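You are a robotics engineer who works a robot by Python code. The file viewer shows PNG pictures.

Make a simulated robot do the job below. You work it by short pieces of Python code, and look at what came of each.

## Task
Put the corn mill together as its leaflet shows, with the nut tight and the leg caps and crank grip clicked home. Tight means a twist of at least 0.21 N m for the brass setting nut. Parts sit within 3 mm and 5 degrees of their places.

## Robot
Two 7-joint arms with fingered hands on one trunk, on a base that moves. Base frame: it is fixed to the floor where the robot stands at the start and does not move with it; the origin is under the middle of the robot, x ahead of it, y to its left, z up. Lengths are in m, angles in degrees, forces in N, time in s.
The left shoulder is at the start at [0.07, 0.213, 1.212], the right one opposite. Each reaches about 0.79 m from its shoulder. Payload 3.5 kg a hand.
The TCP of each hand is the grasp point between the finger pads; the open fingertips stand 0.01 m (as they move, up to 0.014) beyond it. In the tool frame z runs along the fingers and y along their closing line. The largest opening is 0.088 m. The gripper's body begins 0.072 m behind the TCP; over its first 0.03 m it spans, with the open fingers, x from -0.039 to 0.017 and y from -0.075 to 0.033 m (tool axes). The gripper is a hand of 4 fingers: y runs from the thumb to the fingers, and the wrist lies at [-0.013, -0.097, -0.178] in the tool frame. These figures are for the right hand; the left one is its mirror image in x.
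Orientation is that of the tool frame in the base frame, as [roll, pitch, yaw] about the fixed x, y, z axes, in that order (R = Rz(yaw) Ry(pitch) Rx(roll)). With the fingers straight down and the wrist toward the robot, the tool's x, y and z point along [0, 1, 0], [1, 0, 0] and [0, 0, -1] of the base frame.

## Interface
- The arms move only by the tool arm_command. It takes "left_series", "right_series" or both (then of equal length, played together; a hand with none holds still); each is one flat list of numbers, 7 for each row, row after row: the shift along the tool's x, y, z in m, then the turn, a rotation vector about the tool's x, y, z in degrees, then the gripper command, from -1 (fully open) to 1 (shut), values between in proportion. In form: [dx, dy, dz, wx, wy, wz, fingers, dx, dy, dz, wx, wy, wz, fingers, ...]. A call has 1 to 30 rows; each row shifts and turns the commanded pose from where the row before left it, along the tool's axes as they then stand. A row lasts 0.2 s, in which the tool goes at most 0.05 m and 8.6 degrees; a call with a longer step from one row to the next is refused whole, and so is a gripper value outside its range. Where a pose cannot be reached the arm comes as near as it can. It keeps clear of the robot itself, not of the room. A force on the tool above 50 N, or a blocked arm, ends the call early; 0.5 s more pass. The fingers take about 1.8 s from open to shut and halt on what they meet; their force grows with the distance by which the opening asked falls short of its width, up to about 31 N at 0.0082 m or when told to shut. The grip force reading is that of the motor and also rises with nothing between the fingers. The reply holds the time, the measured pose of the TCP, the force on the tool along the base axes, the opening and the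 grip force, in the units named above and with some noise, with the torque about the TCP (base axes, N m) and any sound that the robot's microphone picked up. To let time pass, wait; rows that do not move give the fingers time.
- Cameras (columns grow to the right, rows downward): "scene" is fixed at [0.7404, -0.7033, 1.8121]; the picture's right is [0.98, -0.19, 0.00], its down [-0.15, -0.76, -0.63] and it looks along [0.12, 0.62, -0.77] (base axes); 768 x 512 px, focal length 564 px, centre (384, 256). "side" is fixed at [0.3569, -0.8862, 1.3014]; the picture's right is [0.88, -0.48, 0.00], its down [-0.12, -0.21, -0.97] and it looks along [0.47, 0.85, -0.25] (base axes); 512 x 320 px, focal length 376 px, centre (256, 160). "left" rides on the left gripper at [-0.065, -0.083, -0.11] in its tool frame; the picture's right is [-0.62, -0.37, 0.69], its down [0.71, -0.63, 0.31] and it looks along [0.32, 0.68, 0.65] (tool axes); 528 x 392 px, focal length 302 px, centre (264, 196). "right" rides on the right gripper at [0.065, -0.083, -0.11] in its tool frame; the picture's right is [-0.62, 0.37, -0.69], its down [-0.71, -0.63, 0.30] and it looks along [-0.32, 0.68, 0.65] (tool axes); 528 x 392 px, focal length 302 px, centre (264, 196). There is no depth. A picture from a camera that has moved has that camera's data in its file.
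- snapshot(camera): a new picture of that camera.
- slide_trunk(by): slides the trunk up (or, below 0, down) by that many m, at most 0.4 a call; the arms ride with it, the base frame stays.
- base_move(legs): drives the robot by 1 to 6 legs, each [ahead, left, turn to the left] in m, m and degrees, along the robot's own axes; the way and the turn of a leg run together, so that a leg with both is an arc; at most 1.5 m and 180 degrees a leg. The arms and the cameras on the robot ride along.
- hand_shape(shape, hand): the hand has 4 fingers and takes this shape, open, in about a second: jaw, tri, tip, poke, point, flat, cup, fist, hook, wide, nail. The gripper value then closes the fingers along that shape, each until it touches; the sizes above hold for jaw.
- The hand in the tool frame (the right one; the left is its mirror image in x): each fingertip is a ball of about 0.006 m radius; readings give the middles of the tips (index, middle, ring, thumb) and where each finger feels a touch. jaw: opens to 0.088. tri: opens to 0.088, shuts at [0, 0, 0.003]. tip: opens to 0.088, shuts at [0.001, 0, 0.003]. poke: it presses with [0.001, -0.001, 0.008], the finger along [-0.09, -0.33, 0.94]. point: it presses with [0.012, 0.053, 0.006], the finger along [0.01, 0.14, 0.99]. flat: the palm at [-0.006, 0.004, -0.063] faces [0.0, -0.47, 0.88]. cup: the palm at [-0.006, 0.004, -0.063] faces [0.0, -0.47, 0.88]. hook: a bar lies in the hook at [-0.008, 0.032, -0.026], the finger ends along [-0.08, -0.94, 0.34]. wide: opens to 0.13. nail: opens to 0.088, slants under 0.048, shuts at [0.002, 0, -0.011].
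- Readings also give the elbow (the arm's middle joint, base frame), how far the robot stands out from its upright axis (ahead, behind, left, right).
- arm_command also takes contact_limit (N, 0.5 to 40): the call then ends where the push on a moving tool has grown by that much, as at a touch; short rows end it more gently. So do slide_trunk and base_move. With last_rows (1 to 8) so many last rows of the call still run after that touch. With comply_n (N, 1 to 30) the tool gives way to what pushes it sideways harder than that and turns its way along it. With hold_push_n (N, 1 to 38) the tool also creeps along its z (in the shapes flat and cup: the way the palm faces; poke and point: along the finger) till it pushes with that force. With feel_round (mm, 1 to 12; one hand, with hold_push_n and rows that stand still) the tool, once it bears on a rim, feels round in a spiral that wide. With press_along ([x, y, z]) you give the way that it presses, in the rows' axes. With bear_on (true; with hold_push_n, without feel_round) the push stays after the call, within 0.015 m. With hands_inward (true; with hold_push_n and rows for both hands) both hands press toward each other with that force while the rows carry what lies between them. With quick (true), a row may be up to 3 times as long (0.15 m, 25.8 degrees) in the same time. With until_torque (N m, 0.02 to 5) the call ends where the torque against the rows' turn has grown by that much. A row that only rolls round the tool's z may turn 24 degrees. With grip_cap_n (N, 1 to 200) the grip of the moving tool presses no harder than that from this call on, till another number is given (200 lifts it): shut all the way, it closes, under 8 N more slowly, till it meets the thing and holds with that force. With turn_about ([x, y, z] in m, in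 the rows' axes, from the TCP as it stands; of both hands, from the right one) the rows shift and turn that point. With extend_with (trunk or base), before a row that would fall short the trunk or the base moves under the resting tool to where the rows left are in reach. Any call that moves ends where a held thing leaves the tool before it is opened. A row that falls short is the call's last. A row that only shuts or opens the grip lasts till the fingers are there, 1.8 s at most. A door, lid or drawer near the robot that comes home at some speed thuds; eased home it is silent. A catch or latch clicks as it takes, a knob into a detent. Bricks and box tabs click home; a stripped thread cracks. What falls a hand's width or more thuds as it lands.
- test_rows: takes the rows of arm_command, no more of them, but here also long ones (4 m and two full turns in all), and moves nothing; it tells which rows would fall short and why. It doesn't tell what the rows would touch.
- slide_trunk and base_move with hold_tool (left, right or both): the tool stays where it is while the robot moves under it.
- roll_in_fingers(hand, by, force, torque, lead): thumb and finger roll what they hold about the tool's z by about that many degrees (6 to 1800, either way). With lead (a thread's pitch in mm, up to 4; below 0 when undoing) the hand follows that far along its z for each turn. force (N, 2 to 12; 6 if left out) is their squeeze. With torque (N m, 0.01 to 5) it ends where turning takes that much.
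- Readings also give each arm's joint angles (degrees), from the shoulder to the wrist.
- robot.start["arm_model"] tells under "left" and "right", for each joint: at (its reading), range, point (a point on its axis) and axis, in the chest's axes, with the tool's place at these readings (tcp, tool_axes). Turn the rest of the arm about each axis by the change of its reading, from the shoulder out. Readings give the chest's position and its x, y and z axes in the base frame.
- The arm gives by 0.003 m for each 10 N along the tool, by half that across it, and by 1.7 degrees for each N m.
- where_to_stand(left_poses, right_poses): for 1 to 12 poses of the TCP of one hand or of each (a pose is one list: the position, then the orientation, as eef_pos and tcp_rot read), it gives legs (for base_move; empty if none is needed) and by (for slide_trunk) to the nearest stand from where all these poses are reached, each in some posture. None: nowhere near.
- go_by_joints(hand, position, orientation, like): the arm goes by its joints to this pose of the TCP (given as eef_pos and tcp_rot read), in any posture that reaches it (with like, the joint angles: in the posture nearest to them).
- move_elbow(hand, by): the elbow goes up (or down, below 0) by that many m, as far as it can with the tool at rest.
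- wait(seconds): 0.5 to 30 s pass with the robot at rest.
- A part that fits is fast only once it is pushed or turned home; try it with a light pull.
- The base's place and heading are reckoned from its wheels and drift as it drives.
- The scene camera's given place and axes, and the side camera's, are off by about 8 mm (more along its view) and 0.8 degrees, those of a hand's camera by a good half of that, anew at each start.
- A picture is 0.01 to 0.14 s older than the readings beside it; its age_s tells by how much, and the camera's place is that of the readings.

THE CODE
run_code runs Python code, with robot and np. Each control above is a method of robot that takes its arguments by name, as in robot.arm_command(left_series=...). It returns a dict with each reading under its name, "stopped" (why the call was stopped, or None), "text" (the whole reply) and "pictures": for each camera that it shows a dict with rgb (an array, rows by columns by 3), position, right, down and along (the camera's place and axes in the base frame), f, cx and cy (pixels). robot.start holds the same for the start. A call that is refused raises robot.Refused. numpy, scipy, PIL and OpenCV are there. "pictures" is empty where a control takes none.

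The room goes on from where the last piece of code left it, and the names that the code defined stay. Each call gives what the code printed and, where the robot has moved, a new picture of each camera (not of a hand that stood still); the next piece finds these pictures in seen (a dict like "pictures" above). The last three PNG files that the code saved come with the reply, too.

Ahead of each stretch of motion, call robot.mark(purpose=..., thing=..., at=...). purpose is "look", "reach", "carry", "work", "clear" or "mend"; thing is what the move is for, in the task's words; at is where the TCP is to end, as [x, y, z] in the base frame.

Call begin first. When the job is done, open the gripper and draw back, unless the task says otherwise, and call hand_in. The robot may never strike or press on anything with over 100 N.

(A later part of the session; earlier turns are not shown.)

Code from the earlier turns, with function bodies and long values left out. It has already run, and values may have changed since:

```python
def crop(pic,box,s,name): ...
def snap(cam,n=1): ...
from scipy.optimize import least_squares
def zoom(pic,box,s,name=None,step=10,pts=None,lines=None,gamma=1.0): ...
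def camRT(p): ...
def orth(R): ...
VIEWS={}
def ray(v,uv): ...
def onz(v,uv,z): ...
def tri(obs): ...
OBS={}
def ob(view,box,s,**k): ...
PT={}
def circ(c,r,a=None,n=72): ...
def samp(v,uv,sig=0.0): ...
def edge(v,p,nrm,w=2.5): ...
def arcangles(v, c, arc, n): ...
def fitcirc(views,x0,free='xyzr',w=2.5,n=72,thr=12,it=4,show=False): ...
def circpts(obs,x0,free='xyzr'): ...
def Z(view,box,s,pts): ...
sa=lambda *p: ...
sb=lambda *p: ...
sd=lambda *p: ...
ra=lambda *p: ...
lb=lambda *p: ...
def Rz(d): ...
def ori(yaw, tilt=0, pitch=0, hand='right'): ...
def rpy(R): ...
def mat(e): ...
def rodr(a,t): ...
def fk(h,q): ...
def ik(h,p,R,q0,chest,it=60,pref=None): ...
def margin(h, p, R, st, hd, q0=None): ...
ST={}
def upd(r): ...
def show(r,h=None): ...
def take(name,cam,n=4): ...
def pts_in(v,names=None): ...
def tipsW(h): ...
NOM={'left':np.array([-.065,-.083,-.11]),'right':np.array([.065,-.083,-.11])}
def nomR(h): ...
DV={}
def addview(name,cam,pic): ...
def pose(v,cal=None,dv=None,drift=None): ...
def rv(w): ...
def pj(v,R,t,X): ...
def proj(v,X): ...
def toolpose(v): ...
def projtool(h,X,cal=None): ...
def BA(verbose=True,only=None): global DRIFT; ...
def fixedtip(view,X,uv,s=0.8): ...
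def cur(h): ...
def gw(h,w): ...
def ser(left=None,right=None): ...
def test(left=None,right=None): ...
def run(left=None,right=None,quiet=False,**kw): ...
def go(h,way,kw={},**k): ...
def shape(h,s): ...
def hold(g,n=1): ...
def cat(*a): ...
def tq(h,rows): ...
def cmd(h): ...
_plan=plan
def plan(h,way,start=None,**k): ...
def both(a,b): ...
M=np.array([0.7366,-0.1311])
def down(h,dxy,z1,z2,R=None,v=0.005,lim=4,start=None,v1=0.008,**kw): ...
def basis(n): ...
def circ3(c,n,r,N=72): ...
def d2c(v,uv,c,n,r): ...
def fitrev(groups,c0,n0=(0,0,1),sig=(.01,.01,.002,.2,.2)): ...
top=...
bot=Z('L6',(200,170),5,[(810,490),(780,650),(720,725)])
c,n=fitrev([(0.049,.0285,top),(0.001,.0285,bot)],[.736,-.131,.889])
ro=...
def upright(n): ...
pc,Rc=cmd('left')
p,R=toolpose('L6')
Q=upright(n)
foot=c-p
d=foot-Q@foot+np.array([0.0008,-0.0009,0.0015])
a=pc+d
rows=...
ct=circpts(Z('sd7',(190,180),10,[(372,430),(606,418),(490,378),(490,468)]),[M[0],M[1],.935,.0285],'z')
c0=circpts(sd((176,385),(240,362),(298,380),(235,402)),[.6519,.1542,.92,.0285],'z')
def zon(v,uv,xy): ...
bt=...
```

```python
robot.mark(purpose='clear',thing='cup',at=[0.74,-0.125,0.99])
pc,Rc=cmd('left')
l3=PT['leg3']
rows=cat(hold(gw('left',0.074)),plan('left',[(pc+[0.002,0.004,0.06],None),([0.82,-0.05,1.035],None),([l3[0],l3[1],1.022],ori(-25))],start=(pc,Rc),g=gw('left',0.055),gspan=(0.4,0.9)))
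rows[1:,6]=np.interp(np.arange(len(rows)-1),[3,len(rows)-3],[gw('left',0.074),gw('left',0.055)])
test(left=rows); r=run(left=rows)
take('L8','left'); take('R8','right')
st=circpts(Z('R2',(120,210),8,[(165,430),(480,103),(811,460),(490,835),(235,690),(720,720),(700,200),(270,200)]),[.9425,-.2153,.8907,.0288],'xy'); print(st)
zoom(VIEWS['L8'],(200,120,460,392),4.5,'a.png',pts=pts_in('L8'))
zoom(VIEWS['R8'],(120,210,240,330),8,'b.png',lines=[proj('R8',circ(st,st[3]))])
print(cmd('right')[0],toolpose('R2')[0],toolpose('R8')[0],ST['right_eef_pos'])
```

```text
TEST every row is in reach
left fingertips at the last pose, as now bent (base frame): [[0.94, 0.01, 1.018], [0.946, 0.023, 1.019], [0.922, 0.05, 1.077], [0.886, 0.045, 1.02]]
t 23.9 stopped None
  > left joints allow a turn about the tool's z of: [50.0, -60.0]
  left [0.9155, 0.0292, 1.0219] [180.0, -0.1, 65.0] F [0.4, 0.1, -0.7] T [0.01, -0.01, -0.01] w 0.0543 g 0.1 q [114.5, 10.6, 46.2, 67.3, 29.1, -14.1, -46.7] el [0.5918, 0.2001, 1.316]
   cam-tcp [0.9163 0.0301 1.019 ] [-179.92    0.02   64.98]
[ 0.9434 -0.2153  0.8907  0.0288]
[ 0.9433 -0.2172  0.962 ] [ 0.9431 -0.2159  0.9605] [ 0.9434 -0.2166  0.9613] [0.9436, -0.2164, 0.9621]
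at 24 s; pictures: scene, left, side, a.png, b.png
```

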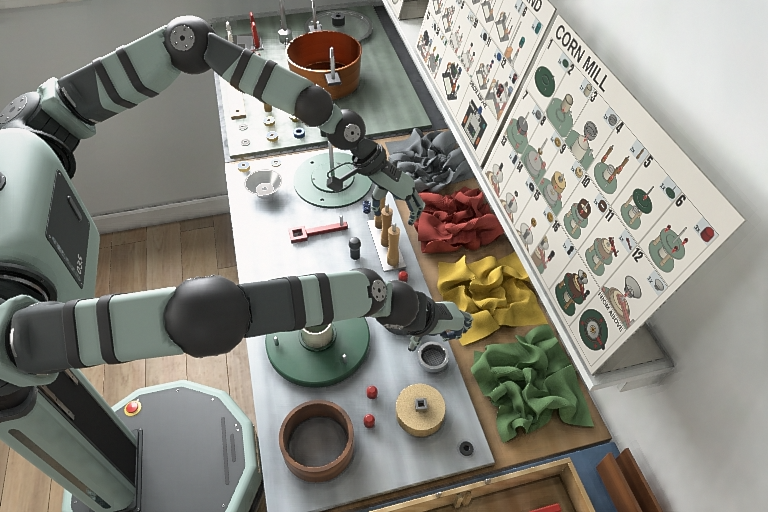

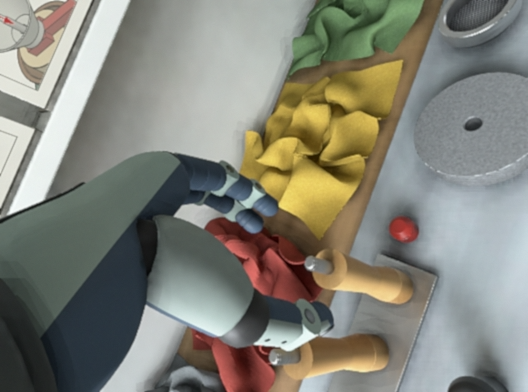

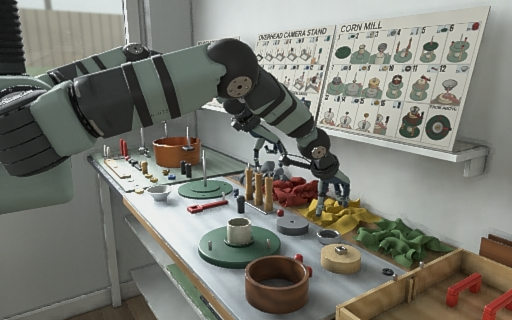

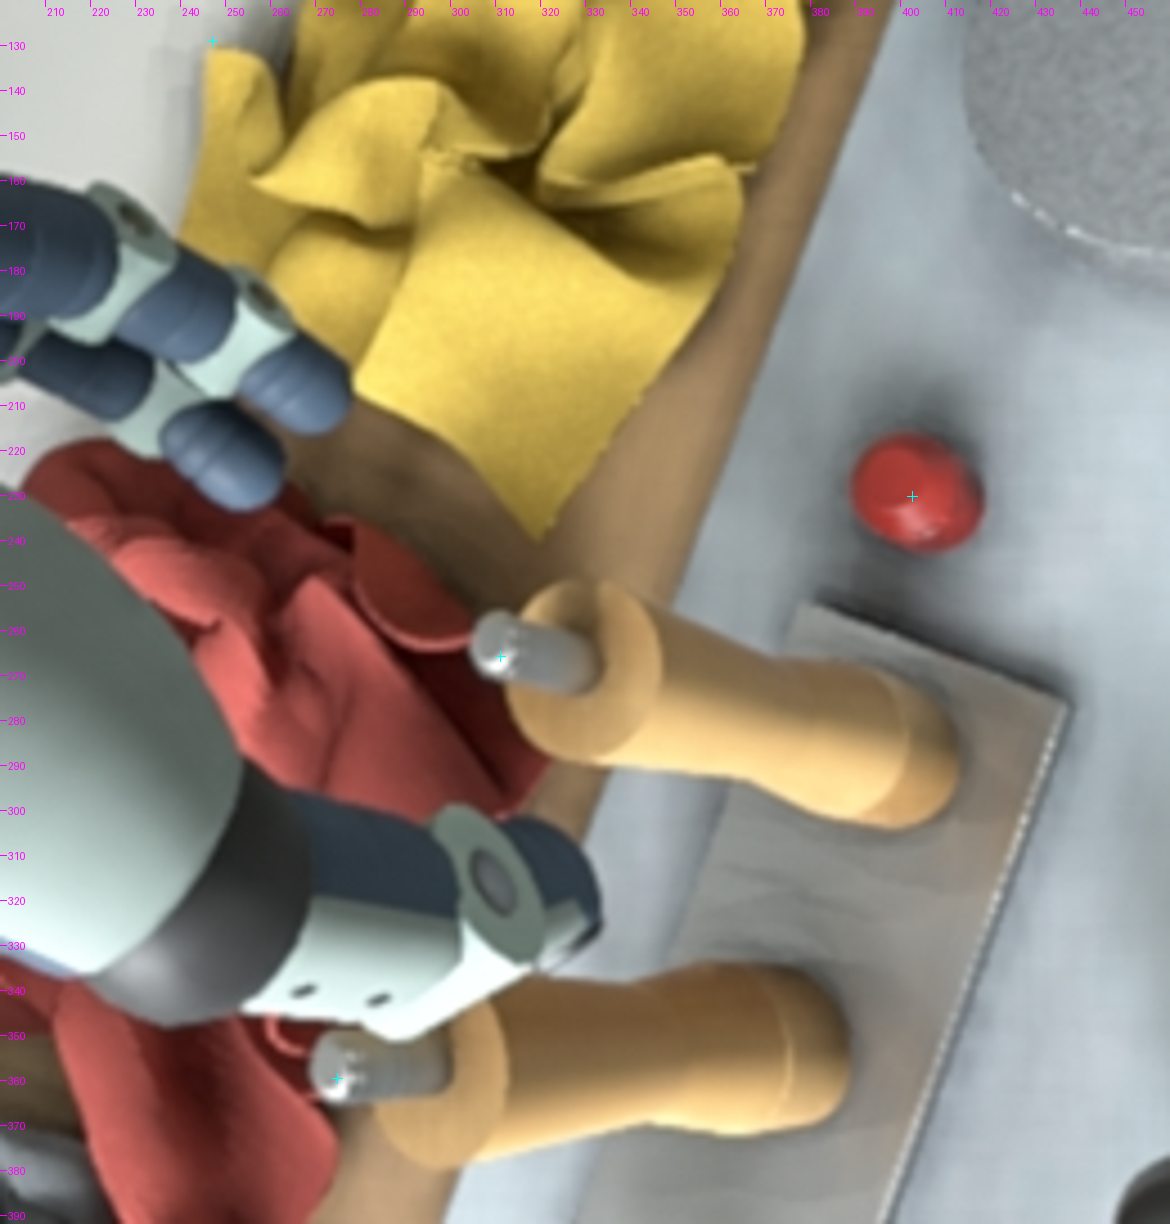

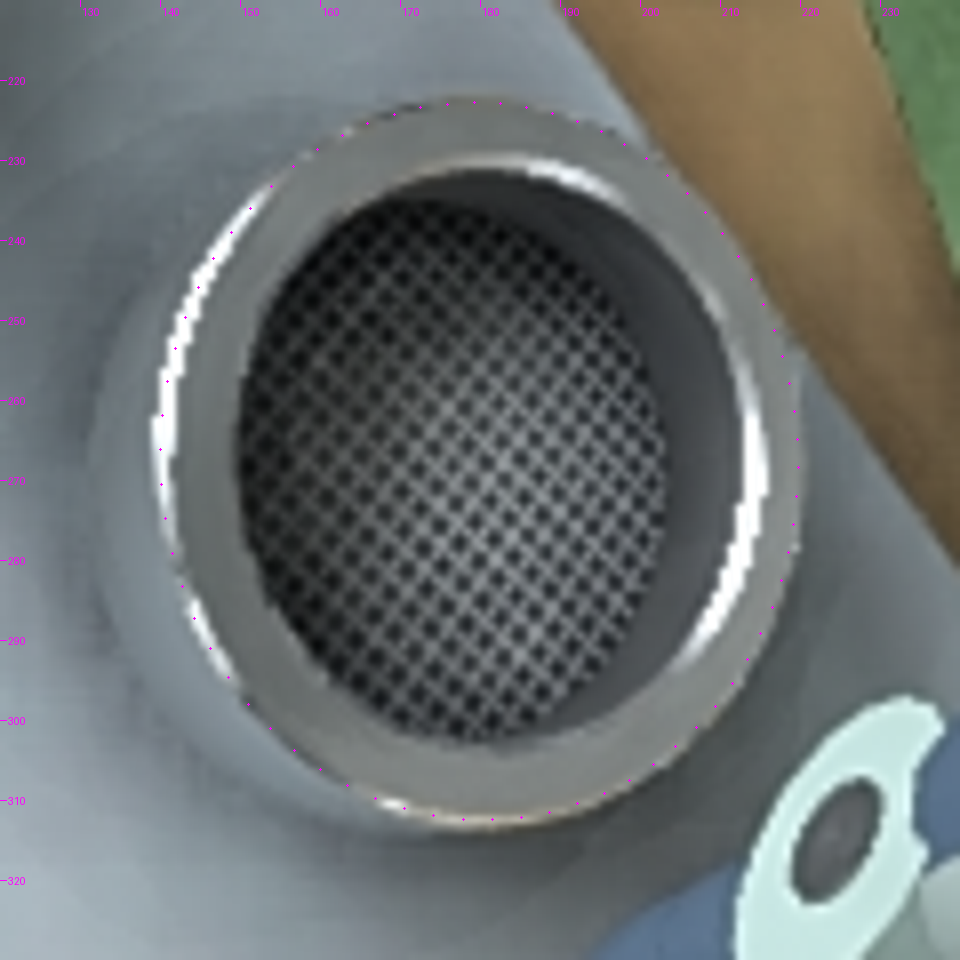

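```python
for h in NOM:
    A=np.array([v['R'].T@(camRT(v)[1]-v['tcp']) for v in VIEWS.values() if v['cam']==h and 'tcp' in v]); print(h,A.mean(0),A.std(0),len(A))
tgt=[st[0],st[1],0.8875]
robot.mark(purpose='reach',thing='sieve',at=tgt)
R=ori(15); off=R@np.array([0,-0.001,0])
rows=cat(plan('right',[(np.array(tgt)-off,R)],v=0.022,g=gw('right',0.074)),hold(1))
r=run(right=rows,grip_cap_n=20)
def touch(r,h): print(r[h+'_fingertips'],[l for l in r['text'].split('\n') if l.startswith(h+'_touch')])
touch(r,'right')
take('R9','right'); take('sd9','side')
zoom(VIEWS['R9'],(150,160,350,350),5,'a.png',lines=[proj('R9',circ(st,st[3])),proj('R9',circ([*st[:2],.869],.025))])
zoom(VIEWS['sd9'],(290,205,370,260),14,'b.png')
```

```text
left [-0.0637 -0.0831 -0.1085] [0.0006 0.0007 0.0009] 8
right [ 0.0662 -0.0826 -0.1089] [0.0005 0.0003 0.0003] 3
t 27.5 stopped None
  > right joints allow a turn about the tool's z of: [50.0, -40.0]
  right [0.9443, -0.2149, 0.8865] [-179.9, 0.1, 105.0] F [0.3, 0.2, 0.1] T [-0.02, 0.0, 0.01] w 0.0498 g 20.0 q [101.8, 15.7, 30.7, 62.6, 15.2, -5.0, -37.3] el [0.6259, -0.3217, 1.2436]
   cam-tcp [ 0.9435 -0.2146  0.8858] [-179.83    0.21  104.81]
[[0.0075, 0.0288, 0.0025], [-0.0068, 0.0288, 0.0025], [-0.0215, -0.0062, -0.052], [0.0002, -0.0339, 0.0029]] ['right_touch: [[0.0067, 0.0263, 0.0025], [-0.0055, 0.026, 0.003], -, [0.0011, -0.03, 0.0027]]']
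at 27 s; pictures: scene, right, side, a.png, b.png
```

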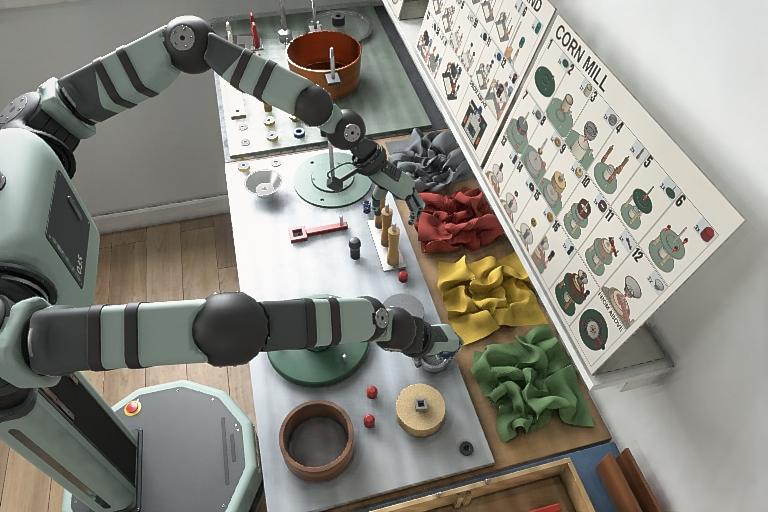

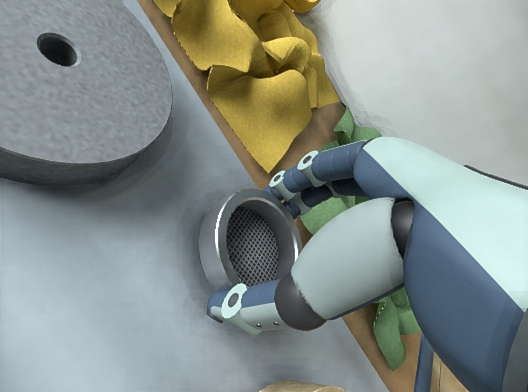

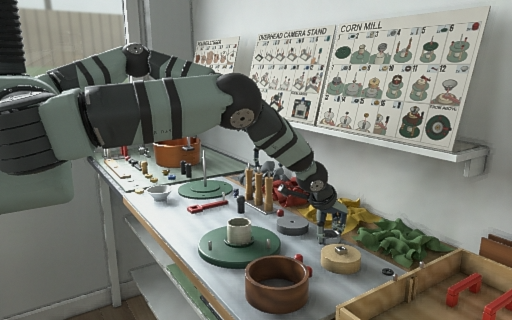

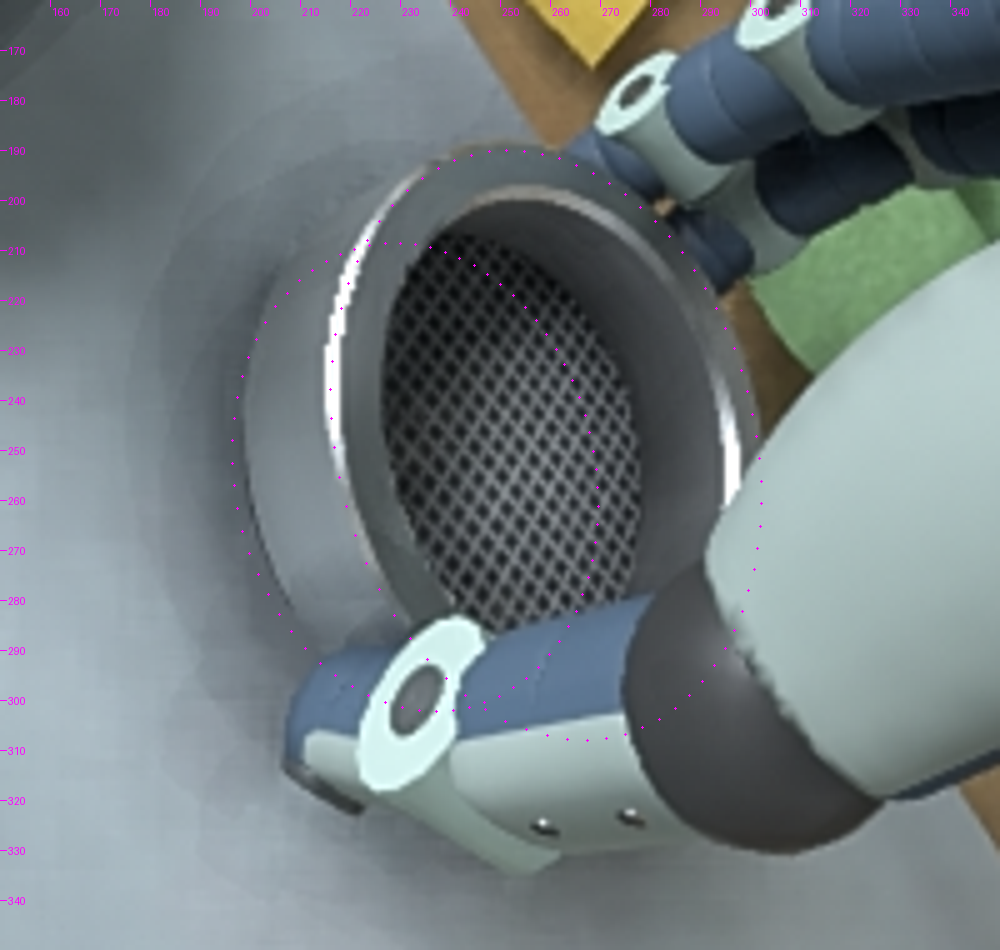

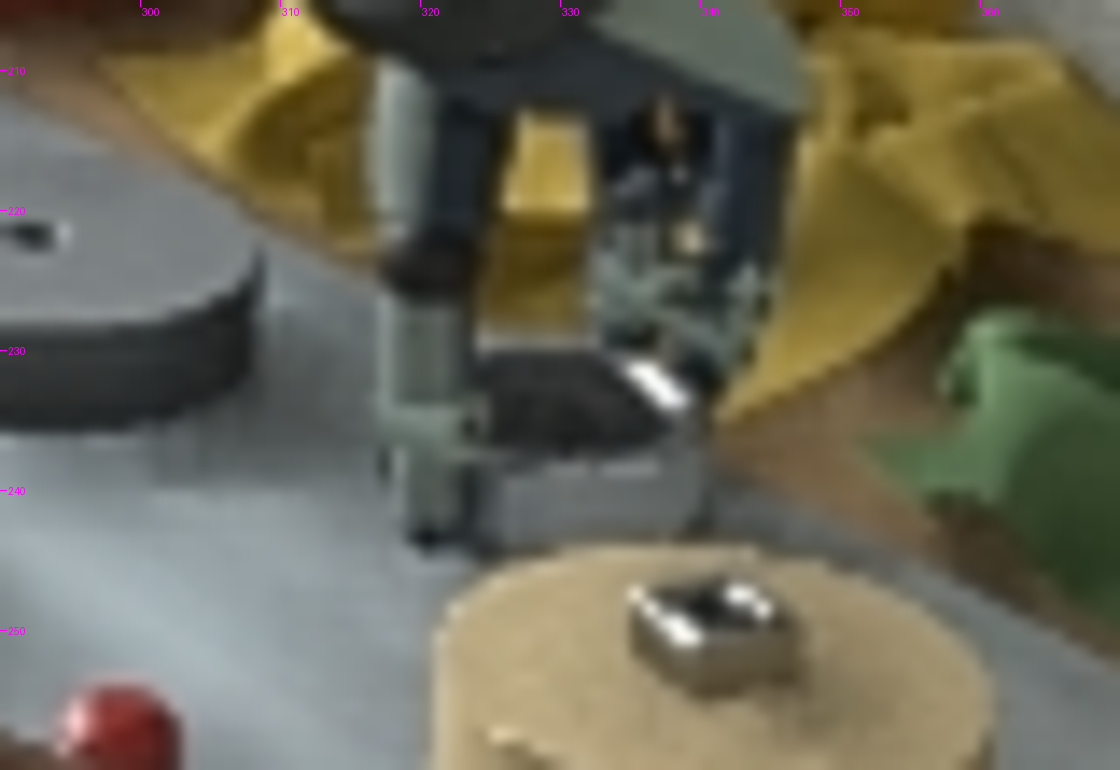

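```python
robot.mark(purpose='carry',thing='sieve',at=[M[0],M[1],0.945])
R=ori(20); off=R@np.array([0,-0.0015,0])
rows=plan('right',[([0.925,-0.208,0.945],None),([0.785,-0.150,0.982],None),([M[0]-off[0],M[1]-off[1],0.960],R)],v=0.032)
test(right=rows); r=run(right=rows)
take('R10','right');take('sd10','side');take('sc10','scene')
p,R=toolpose('R10'); sc=p+R@np.array([0,-0.0015,-0.005])
zoom(VIEWS['R10'],(0,0,400,392),3.5,'a.png',step=20,pts=pts_in('R10'),lines=[proj('R10',circ(sc,.0288)),proj('R10',circ([*M,.9355],.0287)),proj('R10',circ([*M,.8908],.0355))])
zoom(VIEWS['sd10'],(200,180,280,260),12,'b.png')
```

```text
TEST every row is in reach
right fingertips at the last pose, as now bent (base frame): [[0.763, -0.113, 0.957], [0.768, -0.127, 0.957], [0.74, -0.152, 1.012], [0.706, -0.142, 0.957]]
t 30.2 stopped None
  > right joints allow a turn about the tool's z of: [120.0, -190.0]
  right [0.7386, -0.1305, 0.9612] [-179.8, 0.1, 110.1] F [0.3, 0.2, -0.1] T [-0.01, 0.0, -0.01] w 0.0496 g 19.7 q [127.7, 18.6, 37.2, 122.4, 30.9, 23.5, -15.9] el [0.5803, -0.3377, 1.3697]
   cam-tcp [ 0.7386 -0.1288  0.9609] [-179.94    0.19  109.99]
at 30 s; pictures: scene, right, side, a.png, b.png
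```

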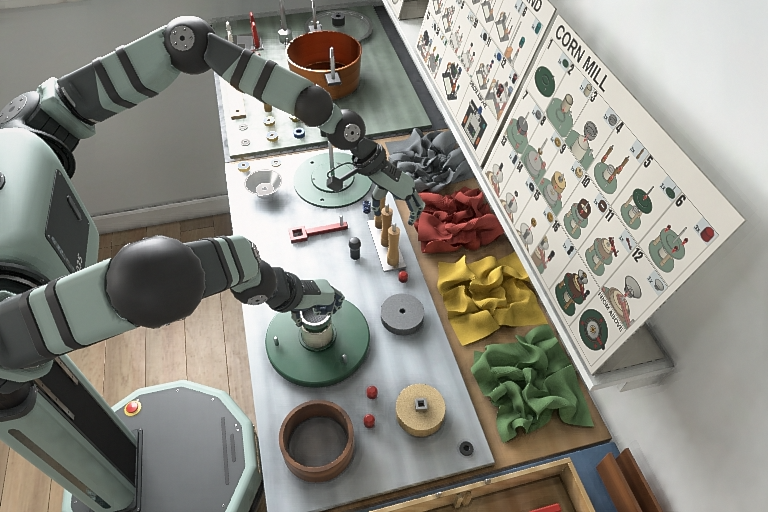

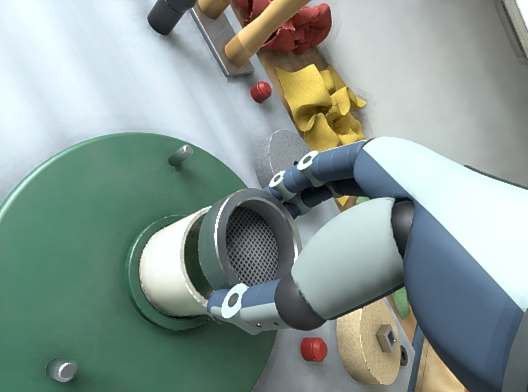

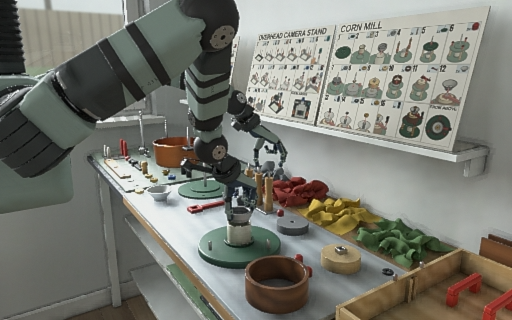

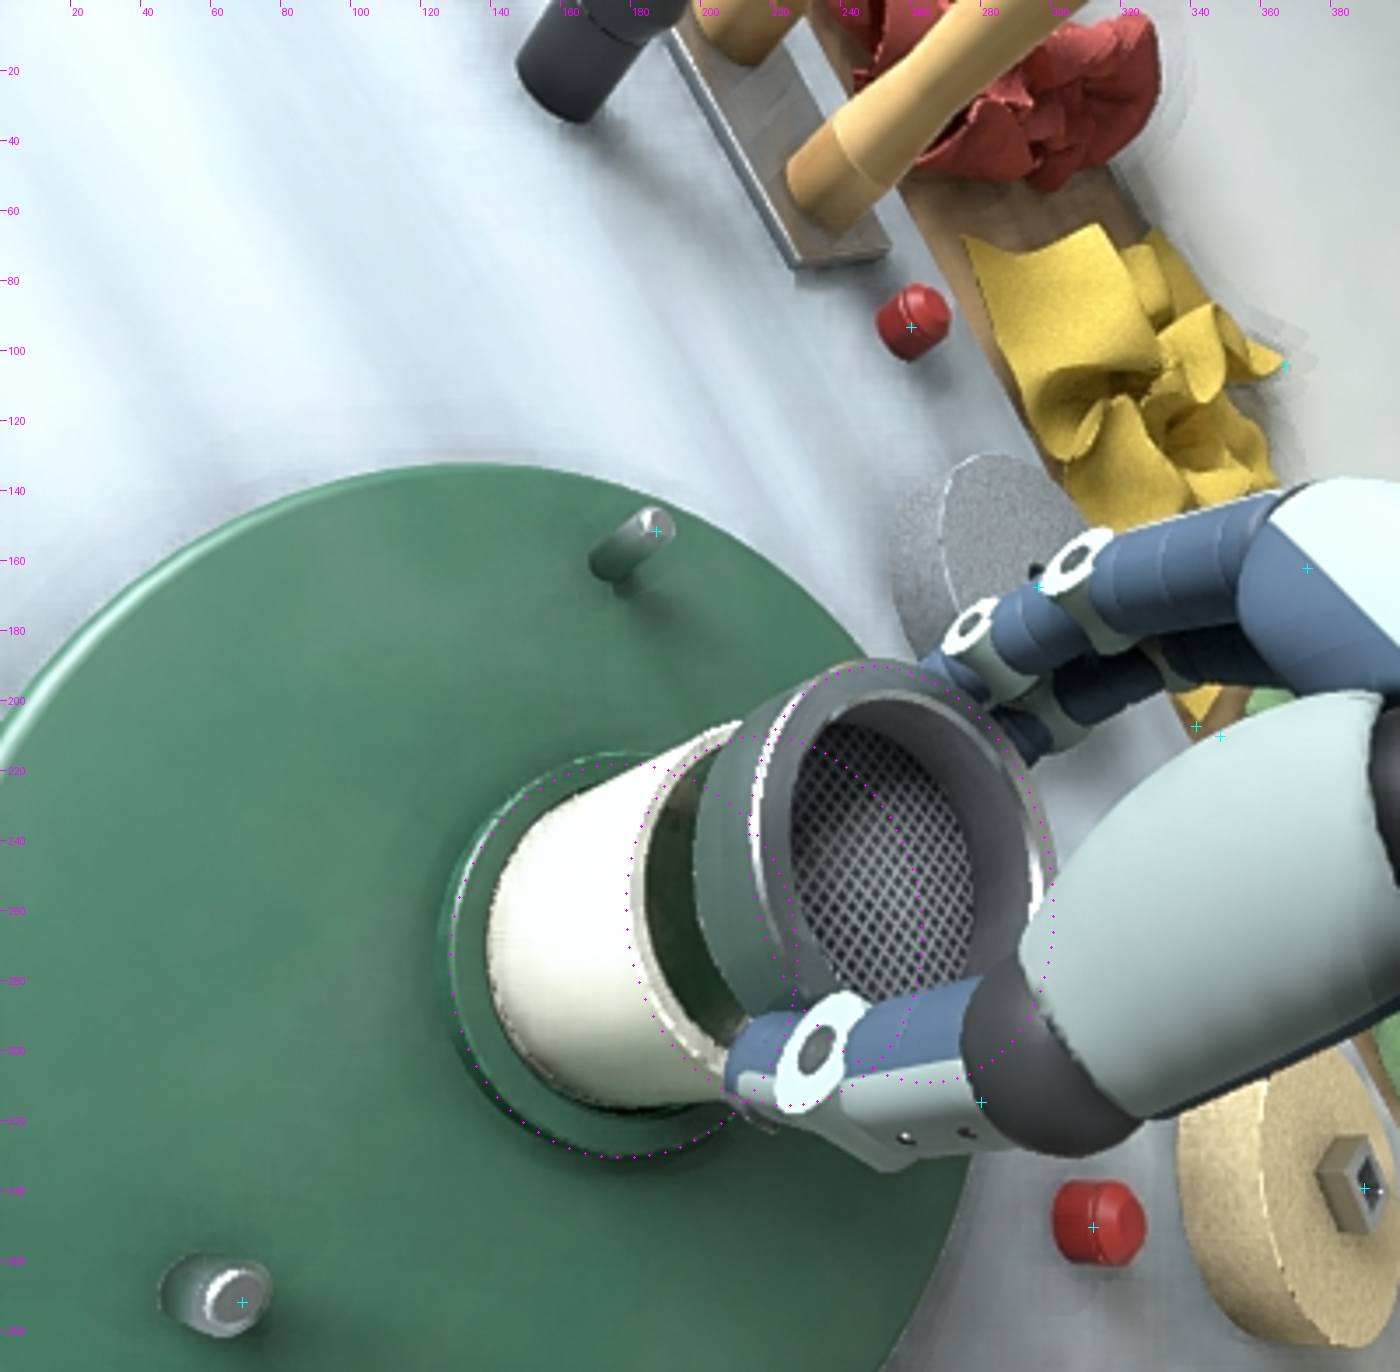

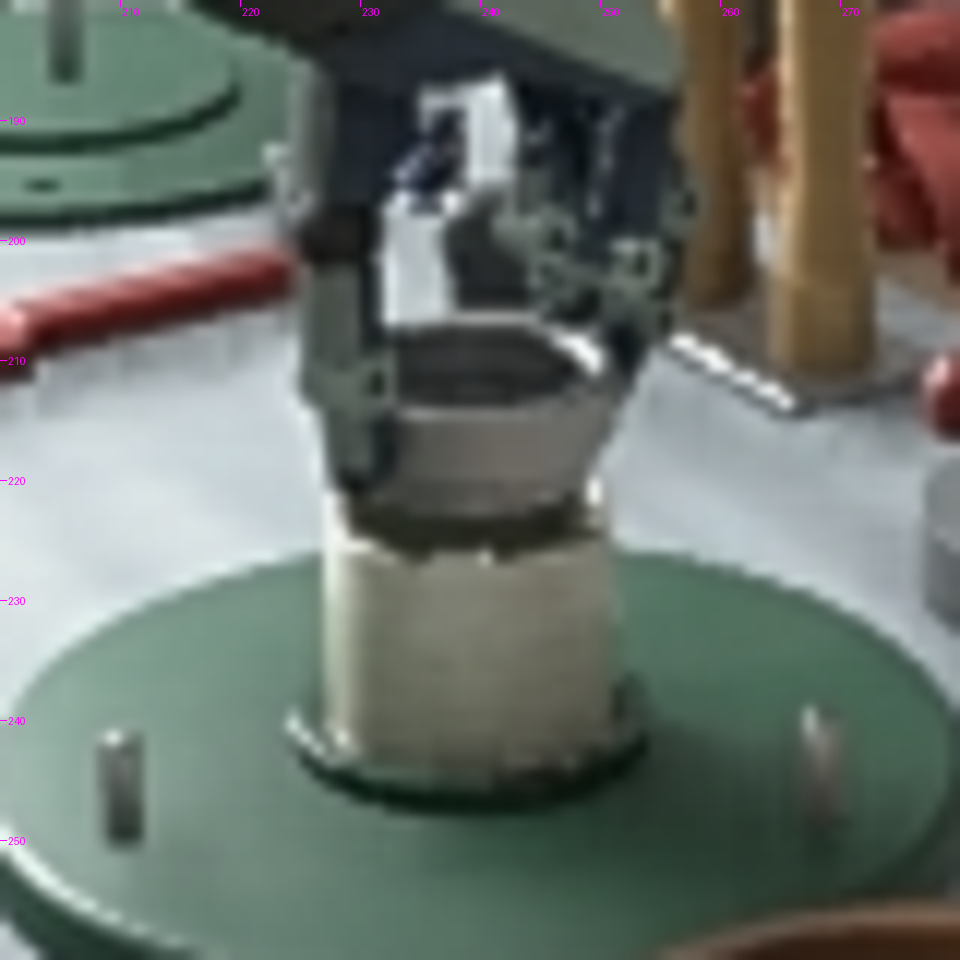

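```python
ob('R10',(0,0),3.5,pinA=(658,523),pinB=(238,1297),cap1=(913,321),cap2=(1099,1222),run=(1369,1183),y3=(1285,362))
ob('L8',(200,120),4.5,leg3=(495,647),leg2=(332,1066),cap1=(917,493))
BA(only=['pinA','pinB','pinC','leg1','leg2','leg3','bed','cap1','cap2','cap3','run'])
print({k:np.round(DV[k][:3]*1e3,1) for k in DV})
zoom(VIEWS['R10'],(120,175,310,340),7,'a.png')
```

```text
cost 65.49221653202248 214 drift [ 0.0016 -0.0001 -0.0014]
scene [ -0.3   3.3 -10.3] [ 0.12  0.67 -0.55] +- [3.4 2.9 2.2]
side [ 2.5 -4.3 10. ] [-0.2   0.51  0.3 ] +- [2.4 2.4 2.5]
left [-3.4 -2.  -3.7] [0.46 0.06 0.1 ] +- [0.7 0.6 1.2]
right [-0.9  2.8 -1.7] [-0.09 -0.44 -0.11] +- [0.7 0.6 1.2]
pinA [ 0.7719 -0.0606  0.9071] [1.  0.6 1. ] {'left0': [0.1, -0.6]}
pinB [ 0.6587 -0.135   0.9072] [0.9 0.6 1. ] {}
pinC [ 0.7786 -0.1959  0.907 ] [1.  0.6 1. ] {'side0': [0.3, 0.6], 'R1': [-1.1, 0.1]}
bed [ 0.9064 -0.1086  0.8927] [1.1 0.7 1.1] {'L2': [0.6, 0.3]}
cap1 [ 0.929  -0.0161  0.8785] [1.1 0.7 1. ] {'L8': [-0.6, -0.0]}
cap2 [ 0.8182 -0.2618  0.8784] [1.1 0.7 1. ] {}
cap3 [ 0.8037 -0.3137  0.8781] [1.1 0.8 1. ] {}
run [ 0.8951 -0.3126  0.9092] [1.2 0.8 1.1] {}
leg1 [0.9091 0.1397 0.9946] [1.2 0.7 1. ] {}
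leg2 [0.9132 0.0847 0.9946] [1.1 0.7 1. ] {'side0': [0.3, 0.7]}
leg3 [0.916  0.0299 0.9947] [1.1 0.6 1. ] {}
{'L1': array([0.3, 0.4, 0.1]), 'R1': array([-0.2,  0.1,  0.2]), 'left0': array([-0.1, -0.1,  0. ]), 'right0': array([0.1, 0.1, 0.1]), 'L2': array([ 0.2, -0.4, -0. ]), 'R2': array([0.2, 0.2, 0.2]), 'L4': array([-0.2, -0.1,  0.4]), 'L8': array([-0.2,  0.2, -0.3]), 'R10': array([-0. , -0.5, -0.5])}
at 30 s; pictures: a.png
```

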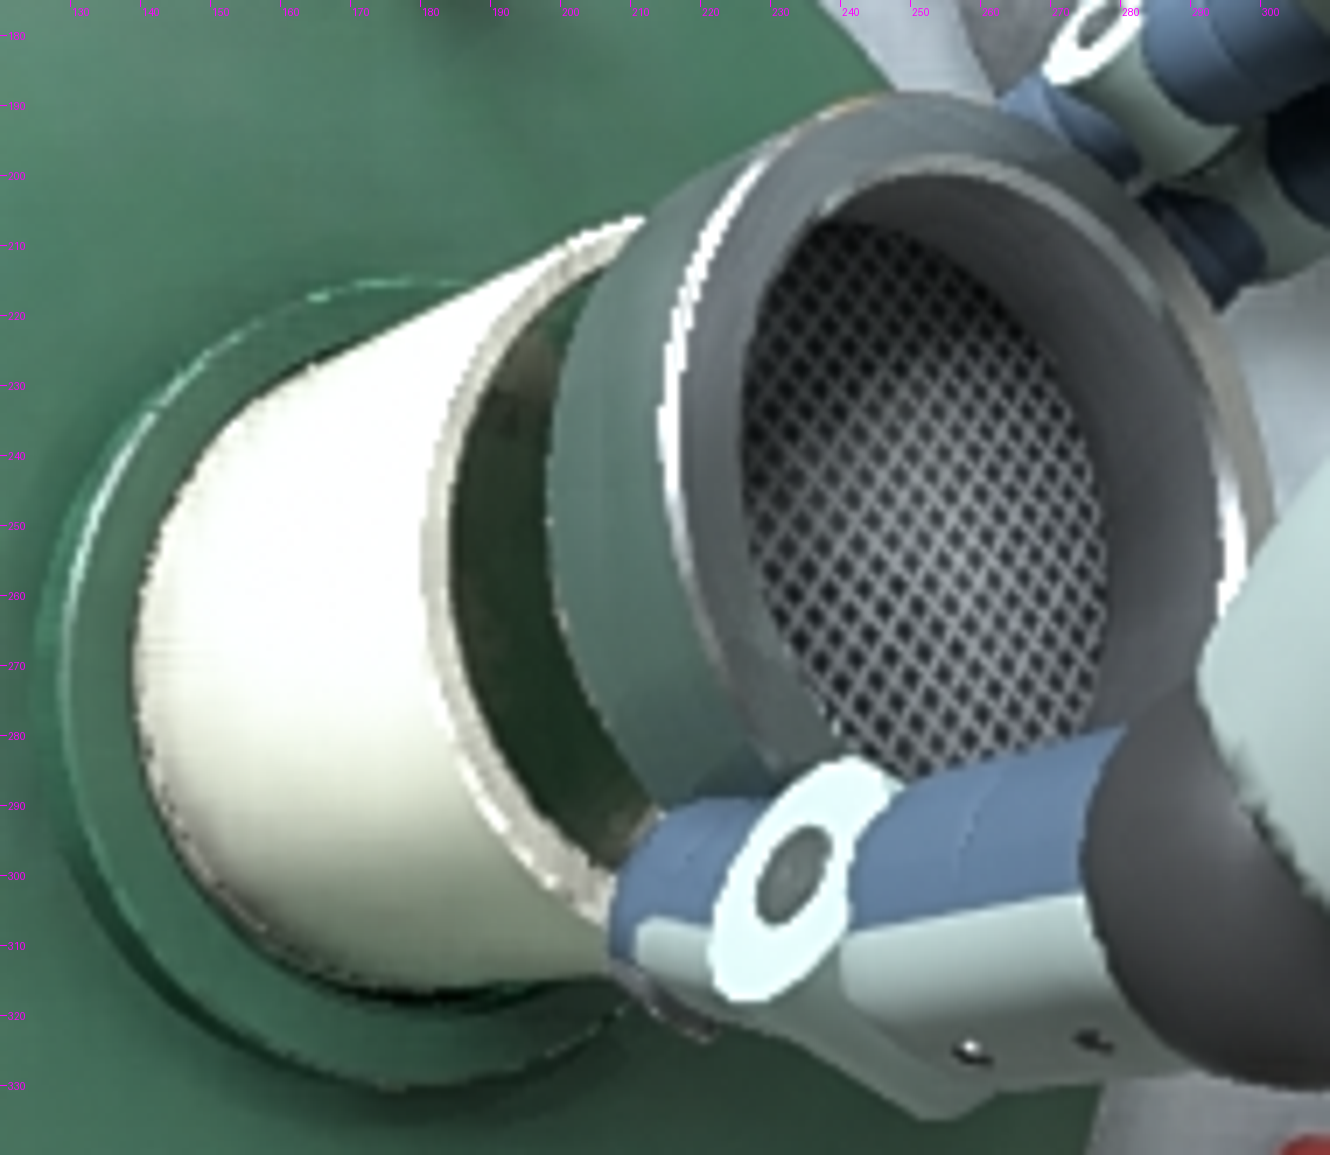

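```python
z=lambda *p:Z('R10',(120,175),7,p)
co=circpts(z((420,560),(445,410),(510,282),(635,215),(450,720),(520,860),(600,925)),[*M,.9355,.0287],'xy')
ci=circpts(z((451,540),(480,370),(590,270),(490,745),(560,835)),[*M,.9355,.025],'xyr')
sv=z((905,92),(1010,110),(1130,190),(1230,340),(1275,500),(660,420),(680,590),(735,720),(700,240),(790,140))
s1=circpts(sv,[*M,.9660,.0288],'xyr'); s2=circpts(sv,[*M,.9660,.0288],'xyz')
s3=circpts(z((547,490),(580,290),(650,215),(580,680),(650,800)),[*s1[:2],.952,.0288],'z')
print(co,ci,s1,s2,s3)
zoom(VIEWS['sd10'],(215,195,265,250),18,'a.png',lines=[proj('sd10',circ(s1,s1[3])),proj('sd10',circ(co,co[3]))])
zoom(VIEWS['sc10'],(290,295,345,355),16,'b.png',lines=[proj('sc10',circ(s1,s1[3])),proj('sc10',circ(co,co[3]))])
```

```text
[ 0.7373 -0.1298  0.9355  0.0287] [ 0.7374 -0.1295  0.9355  0.0262] [ 0.7376 -0.1298  0.966   0.0293] [ 0.7357 -0.1292  0.9679  0.0288] [ 0.7376 -0.1298  0.9522  0.0288]
at 30 s; pictures: a.png, b.png
```

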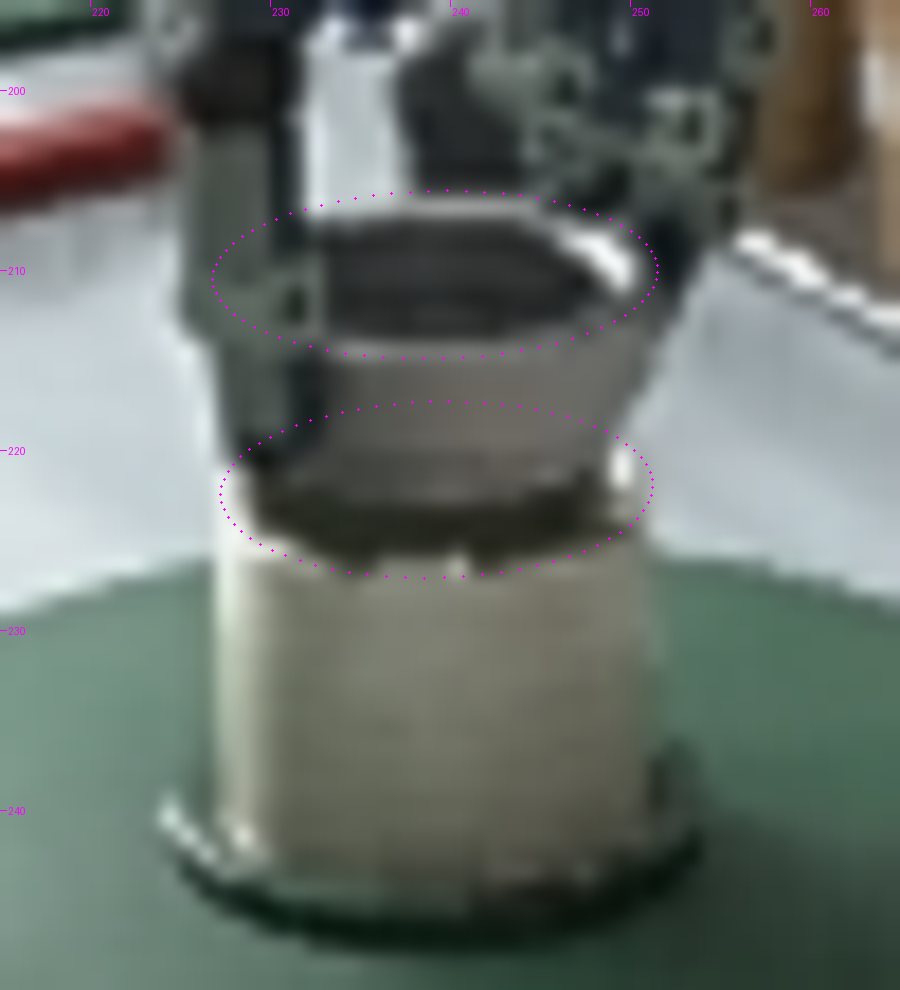

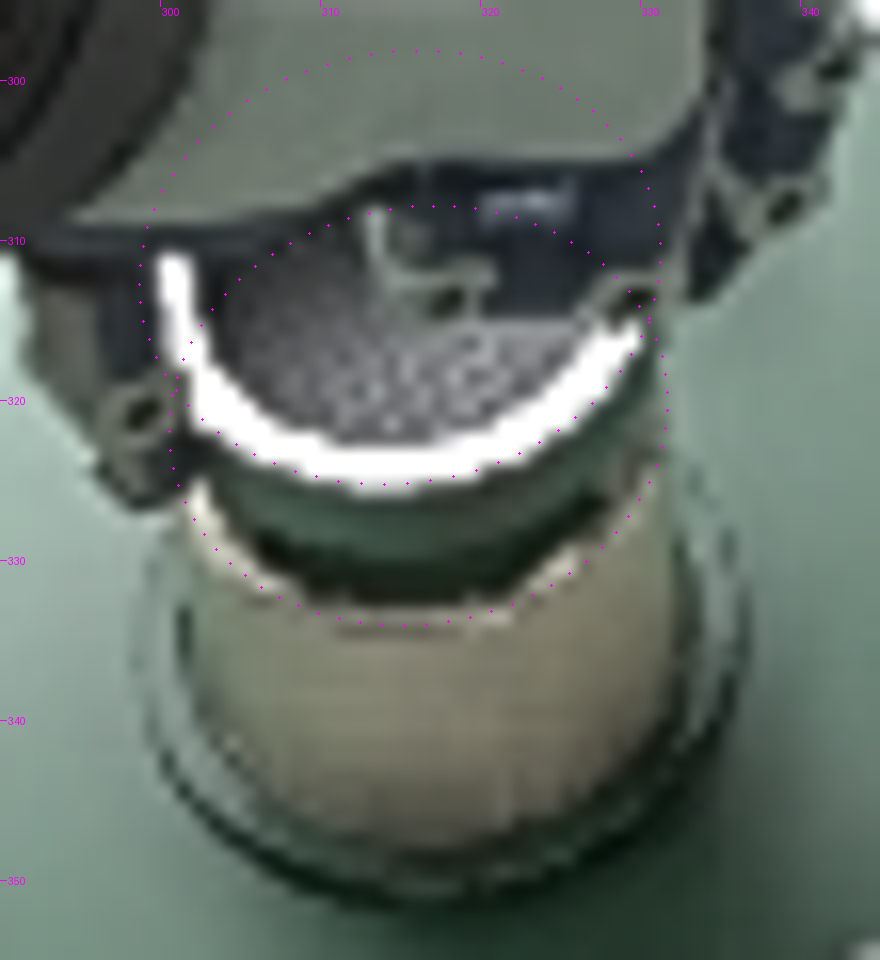

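```python
r=down('right',(-0.0002,0.0),0.006,0.021,v=0.004,lim=4)
take('R11','right');take('sd11','side')
z11=toolpose('R11')[0]; print('sank',toolpose('R10')[0]-z11)
zoom(VIEWS['R11'],(120,175,310,340),6,'a.png')
zoom(VIEWS['sd11'],(215,195,265,250),16,'b.png',lines=[proj('sd11',circ([*s1[:2],.9493],s1[3]))])
```

```text
t 31.8 stopped stopped in row 5 (right hand): the force on the tool changed by as much as was asked; the commanded pose now lies on the row's line, as far along as the tool got
  > right joints allow a turn about the tool's z of: [120.0, -190.0]
  > stopped in row 5 (right hand): the force on the tool changed by as much as was asked; the commanded pose now lies on the row's line, as far along as the tool got
  right [0.7387, -0.131, 0.9454] [-180.0, 0.1, 110.1] F [1.0, 1.5, -0.1] T [0.03, -0.03, -0.03] w 0.0496 g 20.0 q [125.1, 18.0, 36.3, 121.5, 29.6, 25.6, -16.9] el [0.5867, -0.3364, 1.3597]
   cam-tcp [ 0.7383 -0.1305  0.9439] [-179.84    0.13  109.87]
sank [0.0003 0.0017 0.017 ]
at 32 s; pictures: scene, right, side, a.png, b.png
```

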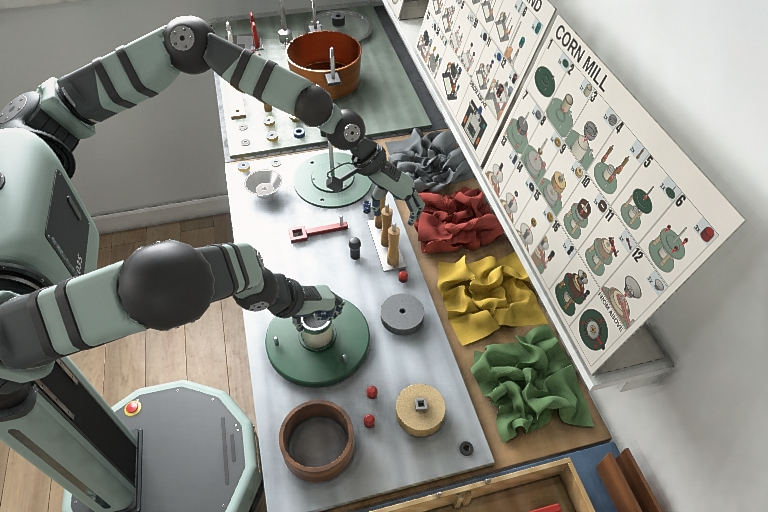

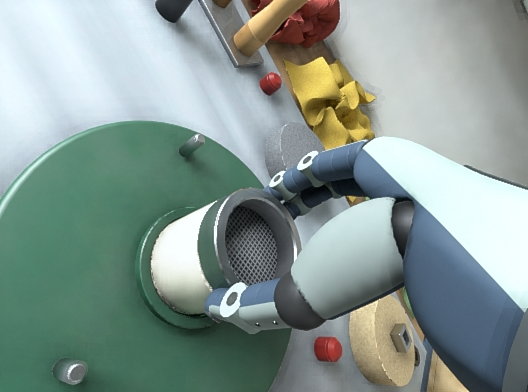

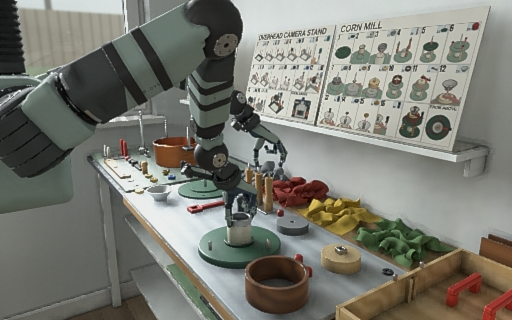

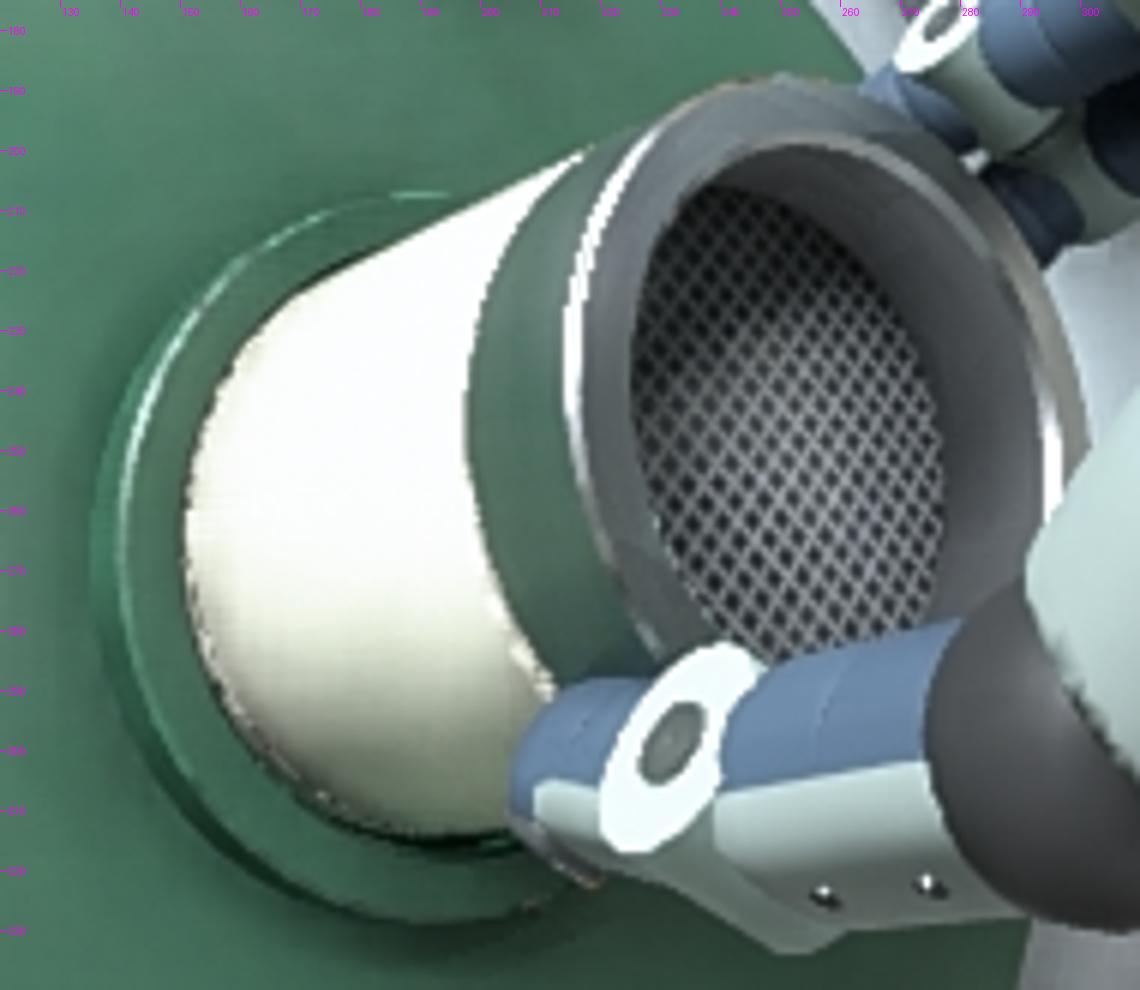

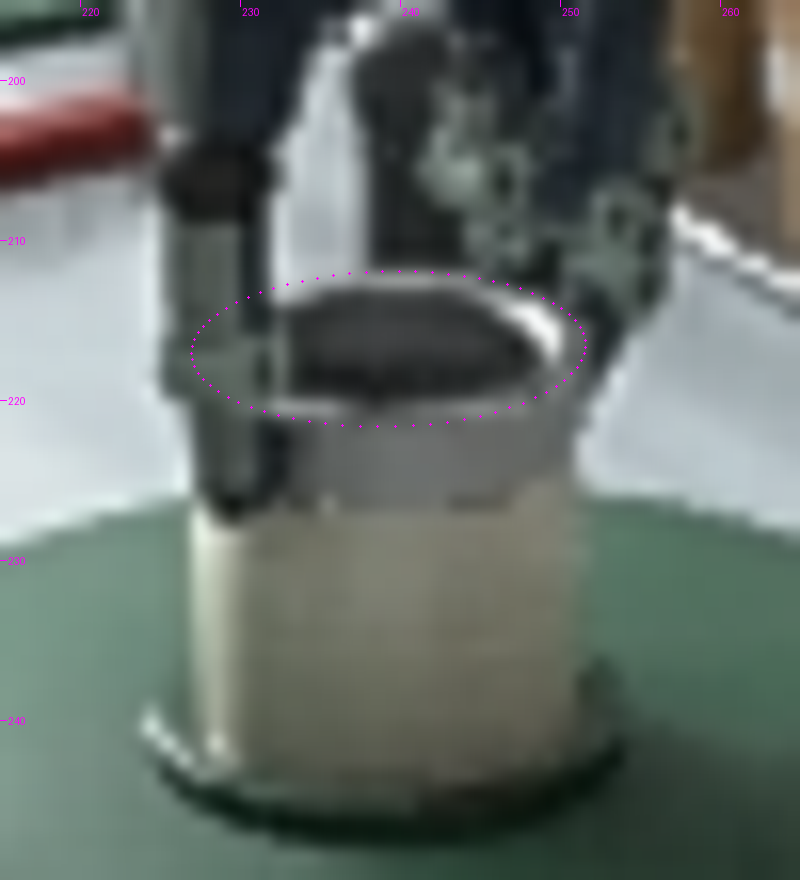

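```python
pc,Rc=cmd('right')
robot.mark(purpose='clear',thing='sieve',at=[0.82,-0.355,1.0])
rows=cat(hold(gw('right',0.072)),plan('right',[(pc+[0.002,-0.008,0.05],None),([0.82,-0.355,1.0],ori(75))],start=(pc,Rc)))
rows[1:,6]=np.interp(np.arange(len(rows)-1),[3,len(rows)-3],[gw('right',0.072),gw('right',0.045)])
test(right=rows); r=run(right=rows)
take('R12','right'); take('L12','left'); take('sc12','scene'); take('sd12','side')
z=lambda *p:Z('L8',(200,120),4.5,p)
l3=PT['leg3']
sh=circpts(z((662,665),(590,579),(506,680),(580,760),(640,730),(535,600)),[*l3[:2],.976,.0115],'zr'); print('shoulder',sh)
sh2=circpts(z((662,665),(590,579),(506,680),(580,760),(640,730),(535,600)),sh,'xy'); print('shoulder',sh2)
bt=circpts(z((960,755),(900,828),(930,690),(945,800)),[*l3[:2],.873,sh[3]],'z'); print('foot',bt)
bt=circpts(z((960,755),(900,828),(930,690),(945,800)),[*l3[:2],.873,sh[3]],'xyr'); print('foot',bt)
print(zon('sd1',(130+832/6,135+449/6),l3),zon('sd1',(130+833/6,135+257/6),l3))
zoom(VIEWS['R12'],(0,0,528,392),3,'a.png',step=20,pts=pts_in('R12'))
zoom(VIEWS['L12'],(290,235,430,320),9,'b.png',lines=[proj('L12',circ(sh2,sh2[3],n=36)),proj('L12',circ([*sh2[:2],.873],sh2[3],n=36)),proj('L12',circ([*sh2[:2],.9947],.004,n=18))])
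```

```text
TEST every row is in reach
right fingertips at the last pose, as now bent (base frame): [[0.821, -0.325, 0.997], [0.835, -0.329, 0.997], [0.84, -0.364, 1.055], [0.811, -0.387, 0.997]]
t 36.6 stopped None
  > right joints allow a turn about the tool's z of: [190.0, -160.0]
  right [0.8178, -0.3546, 1.0005] [179.7, 0.1, 164.9] F [-0.3, 0.2, -0.4] T [-0.03, -0.01, -0.04] w 0.0447 g 0.1 q [126.6, 42.9, 17.3, 76.8, 2.9, -51.9, -98.9] el [0.5407, -0.4568, 1.3216]
   cam-tcp [ 0.82   -0.3544  1.    ] [179.85   0.23 164.75]
shoulder [0.916  0.0299 0.976  0.012 ]
shoulder [0.916  0.0296 0.976  0.012 ]
foot [0.916  0.0299 0.8727 0.012 ]
foot [0.9187 0.0297 0.873  0.0142]
(np.float64(0.8752), np.float64(0.2)) (np.float64(0.9762), np.float64(0.1))
at 37 s; pictures: scene, right, side, a.png, b.png
```

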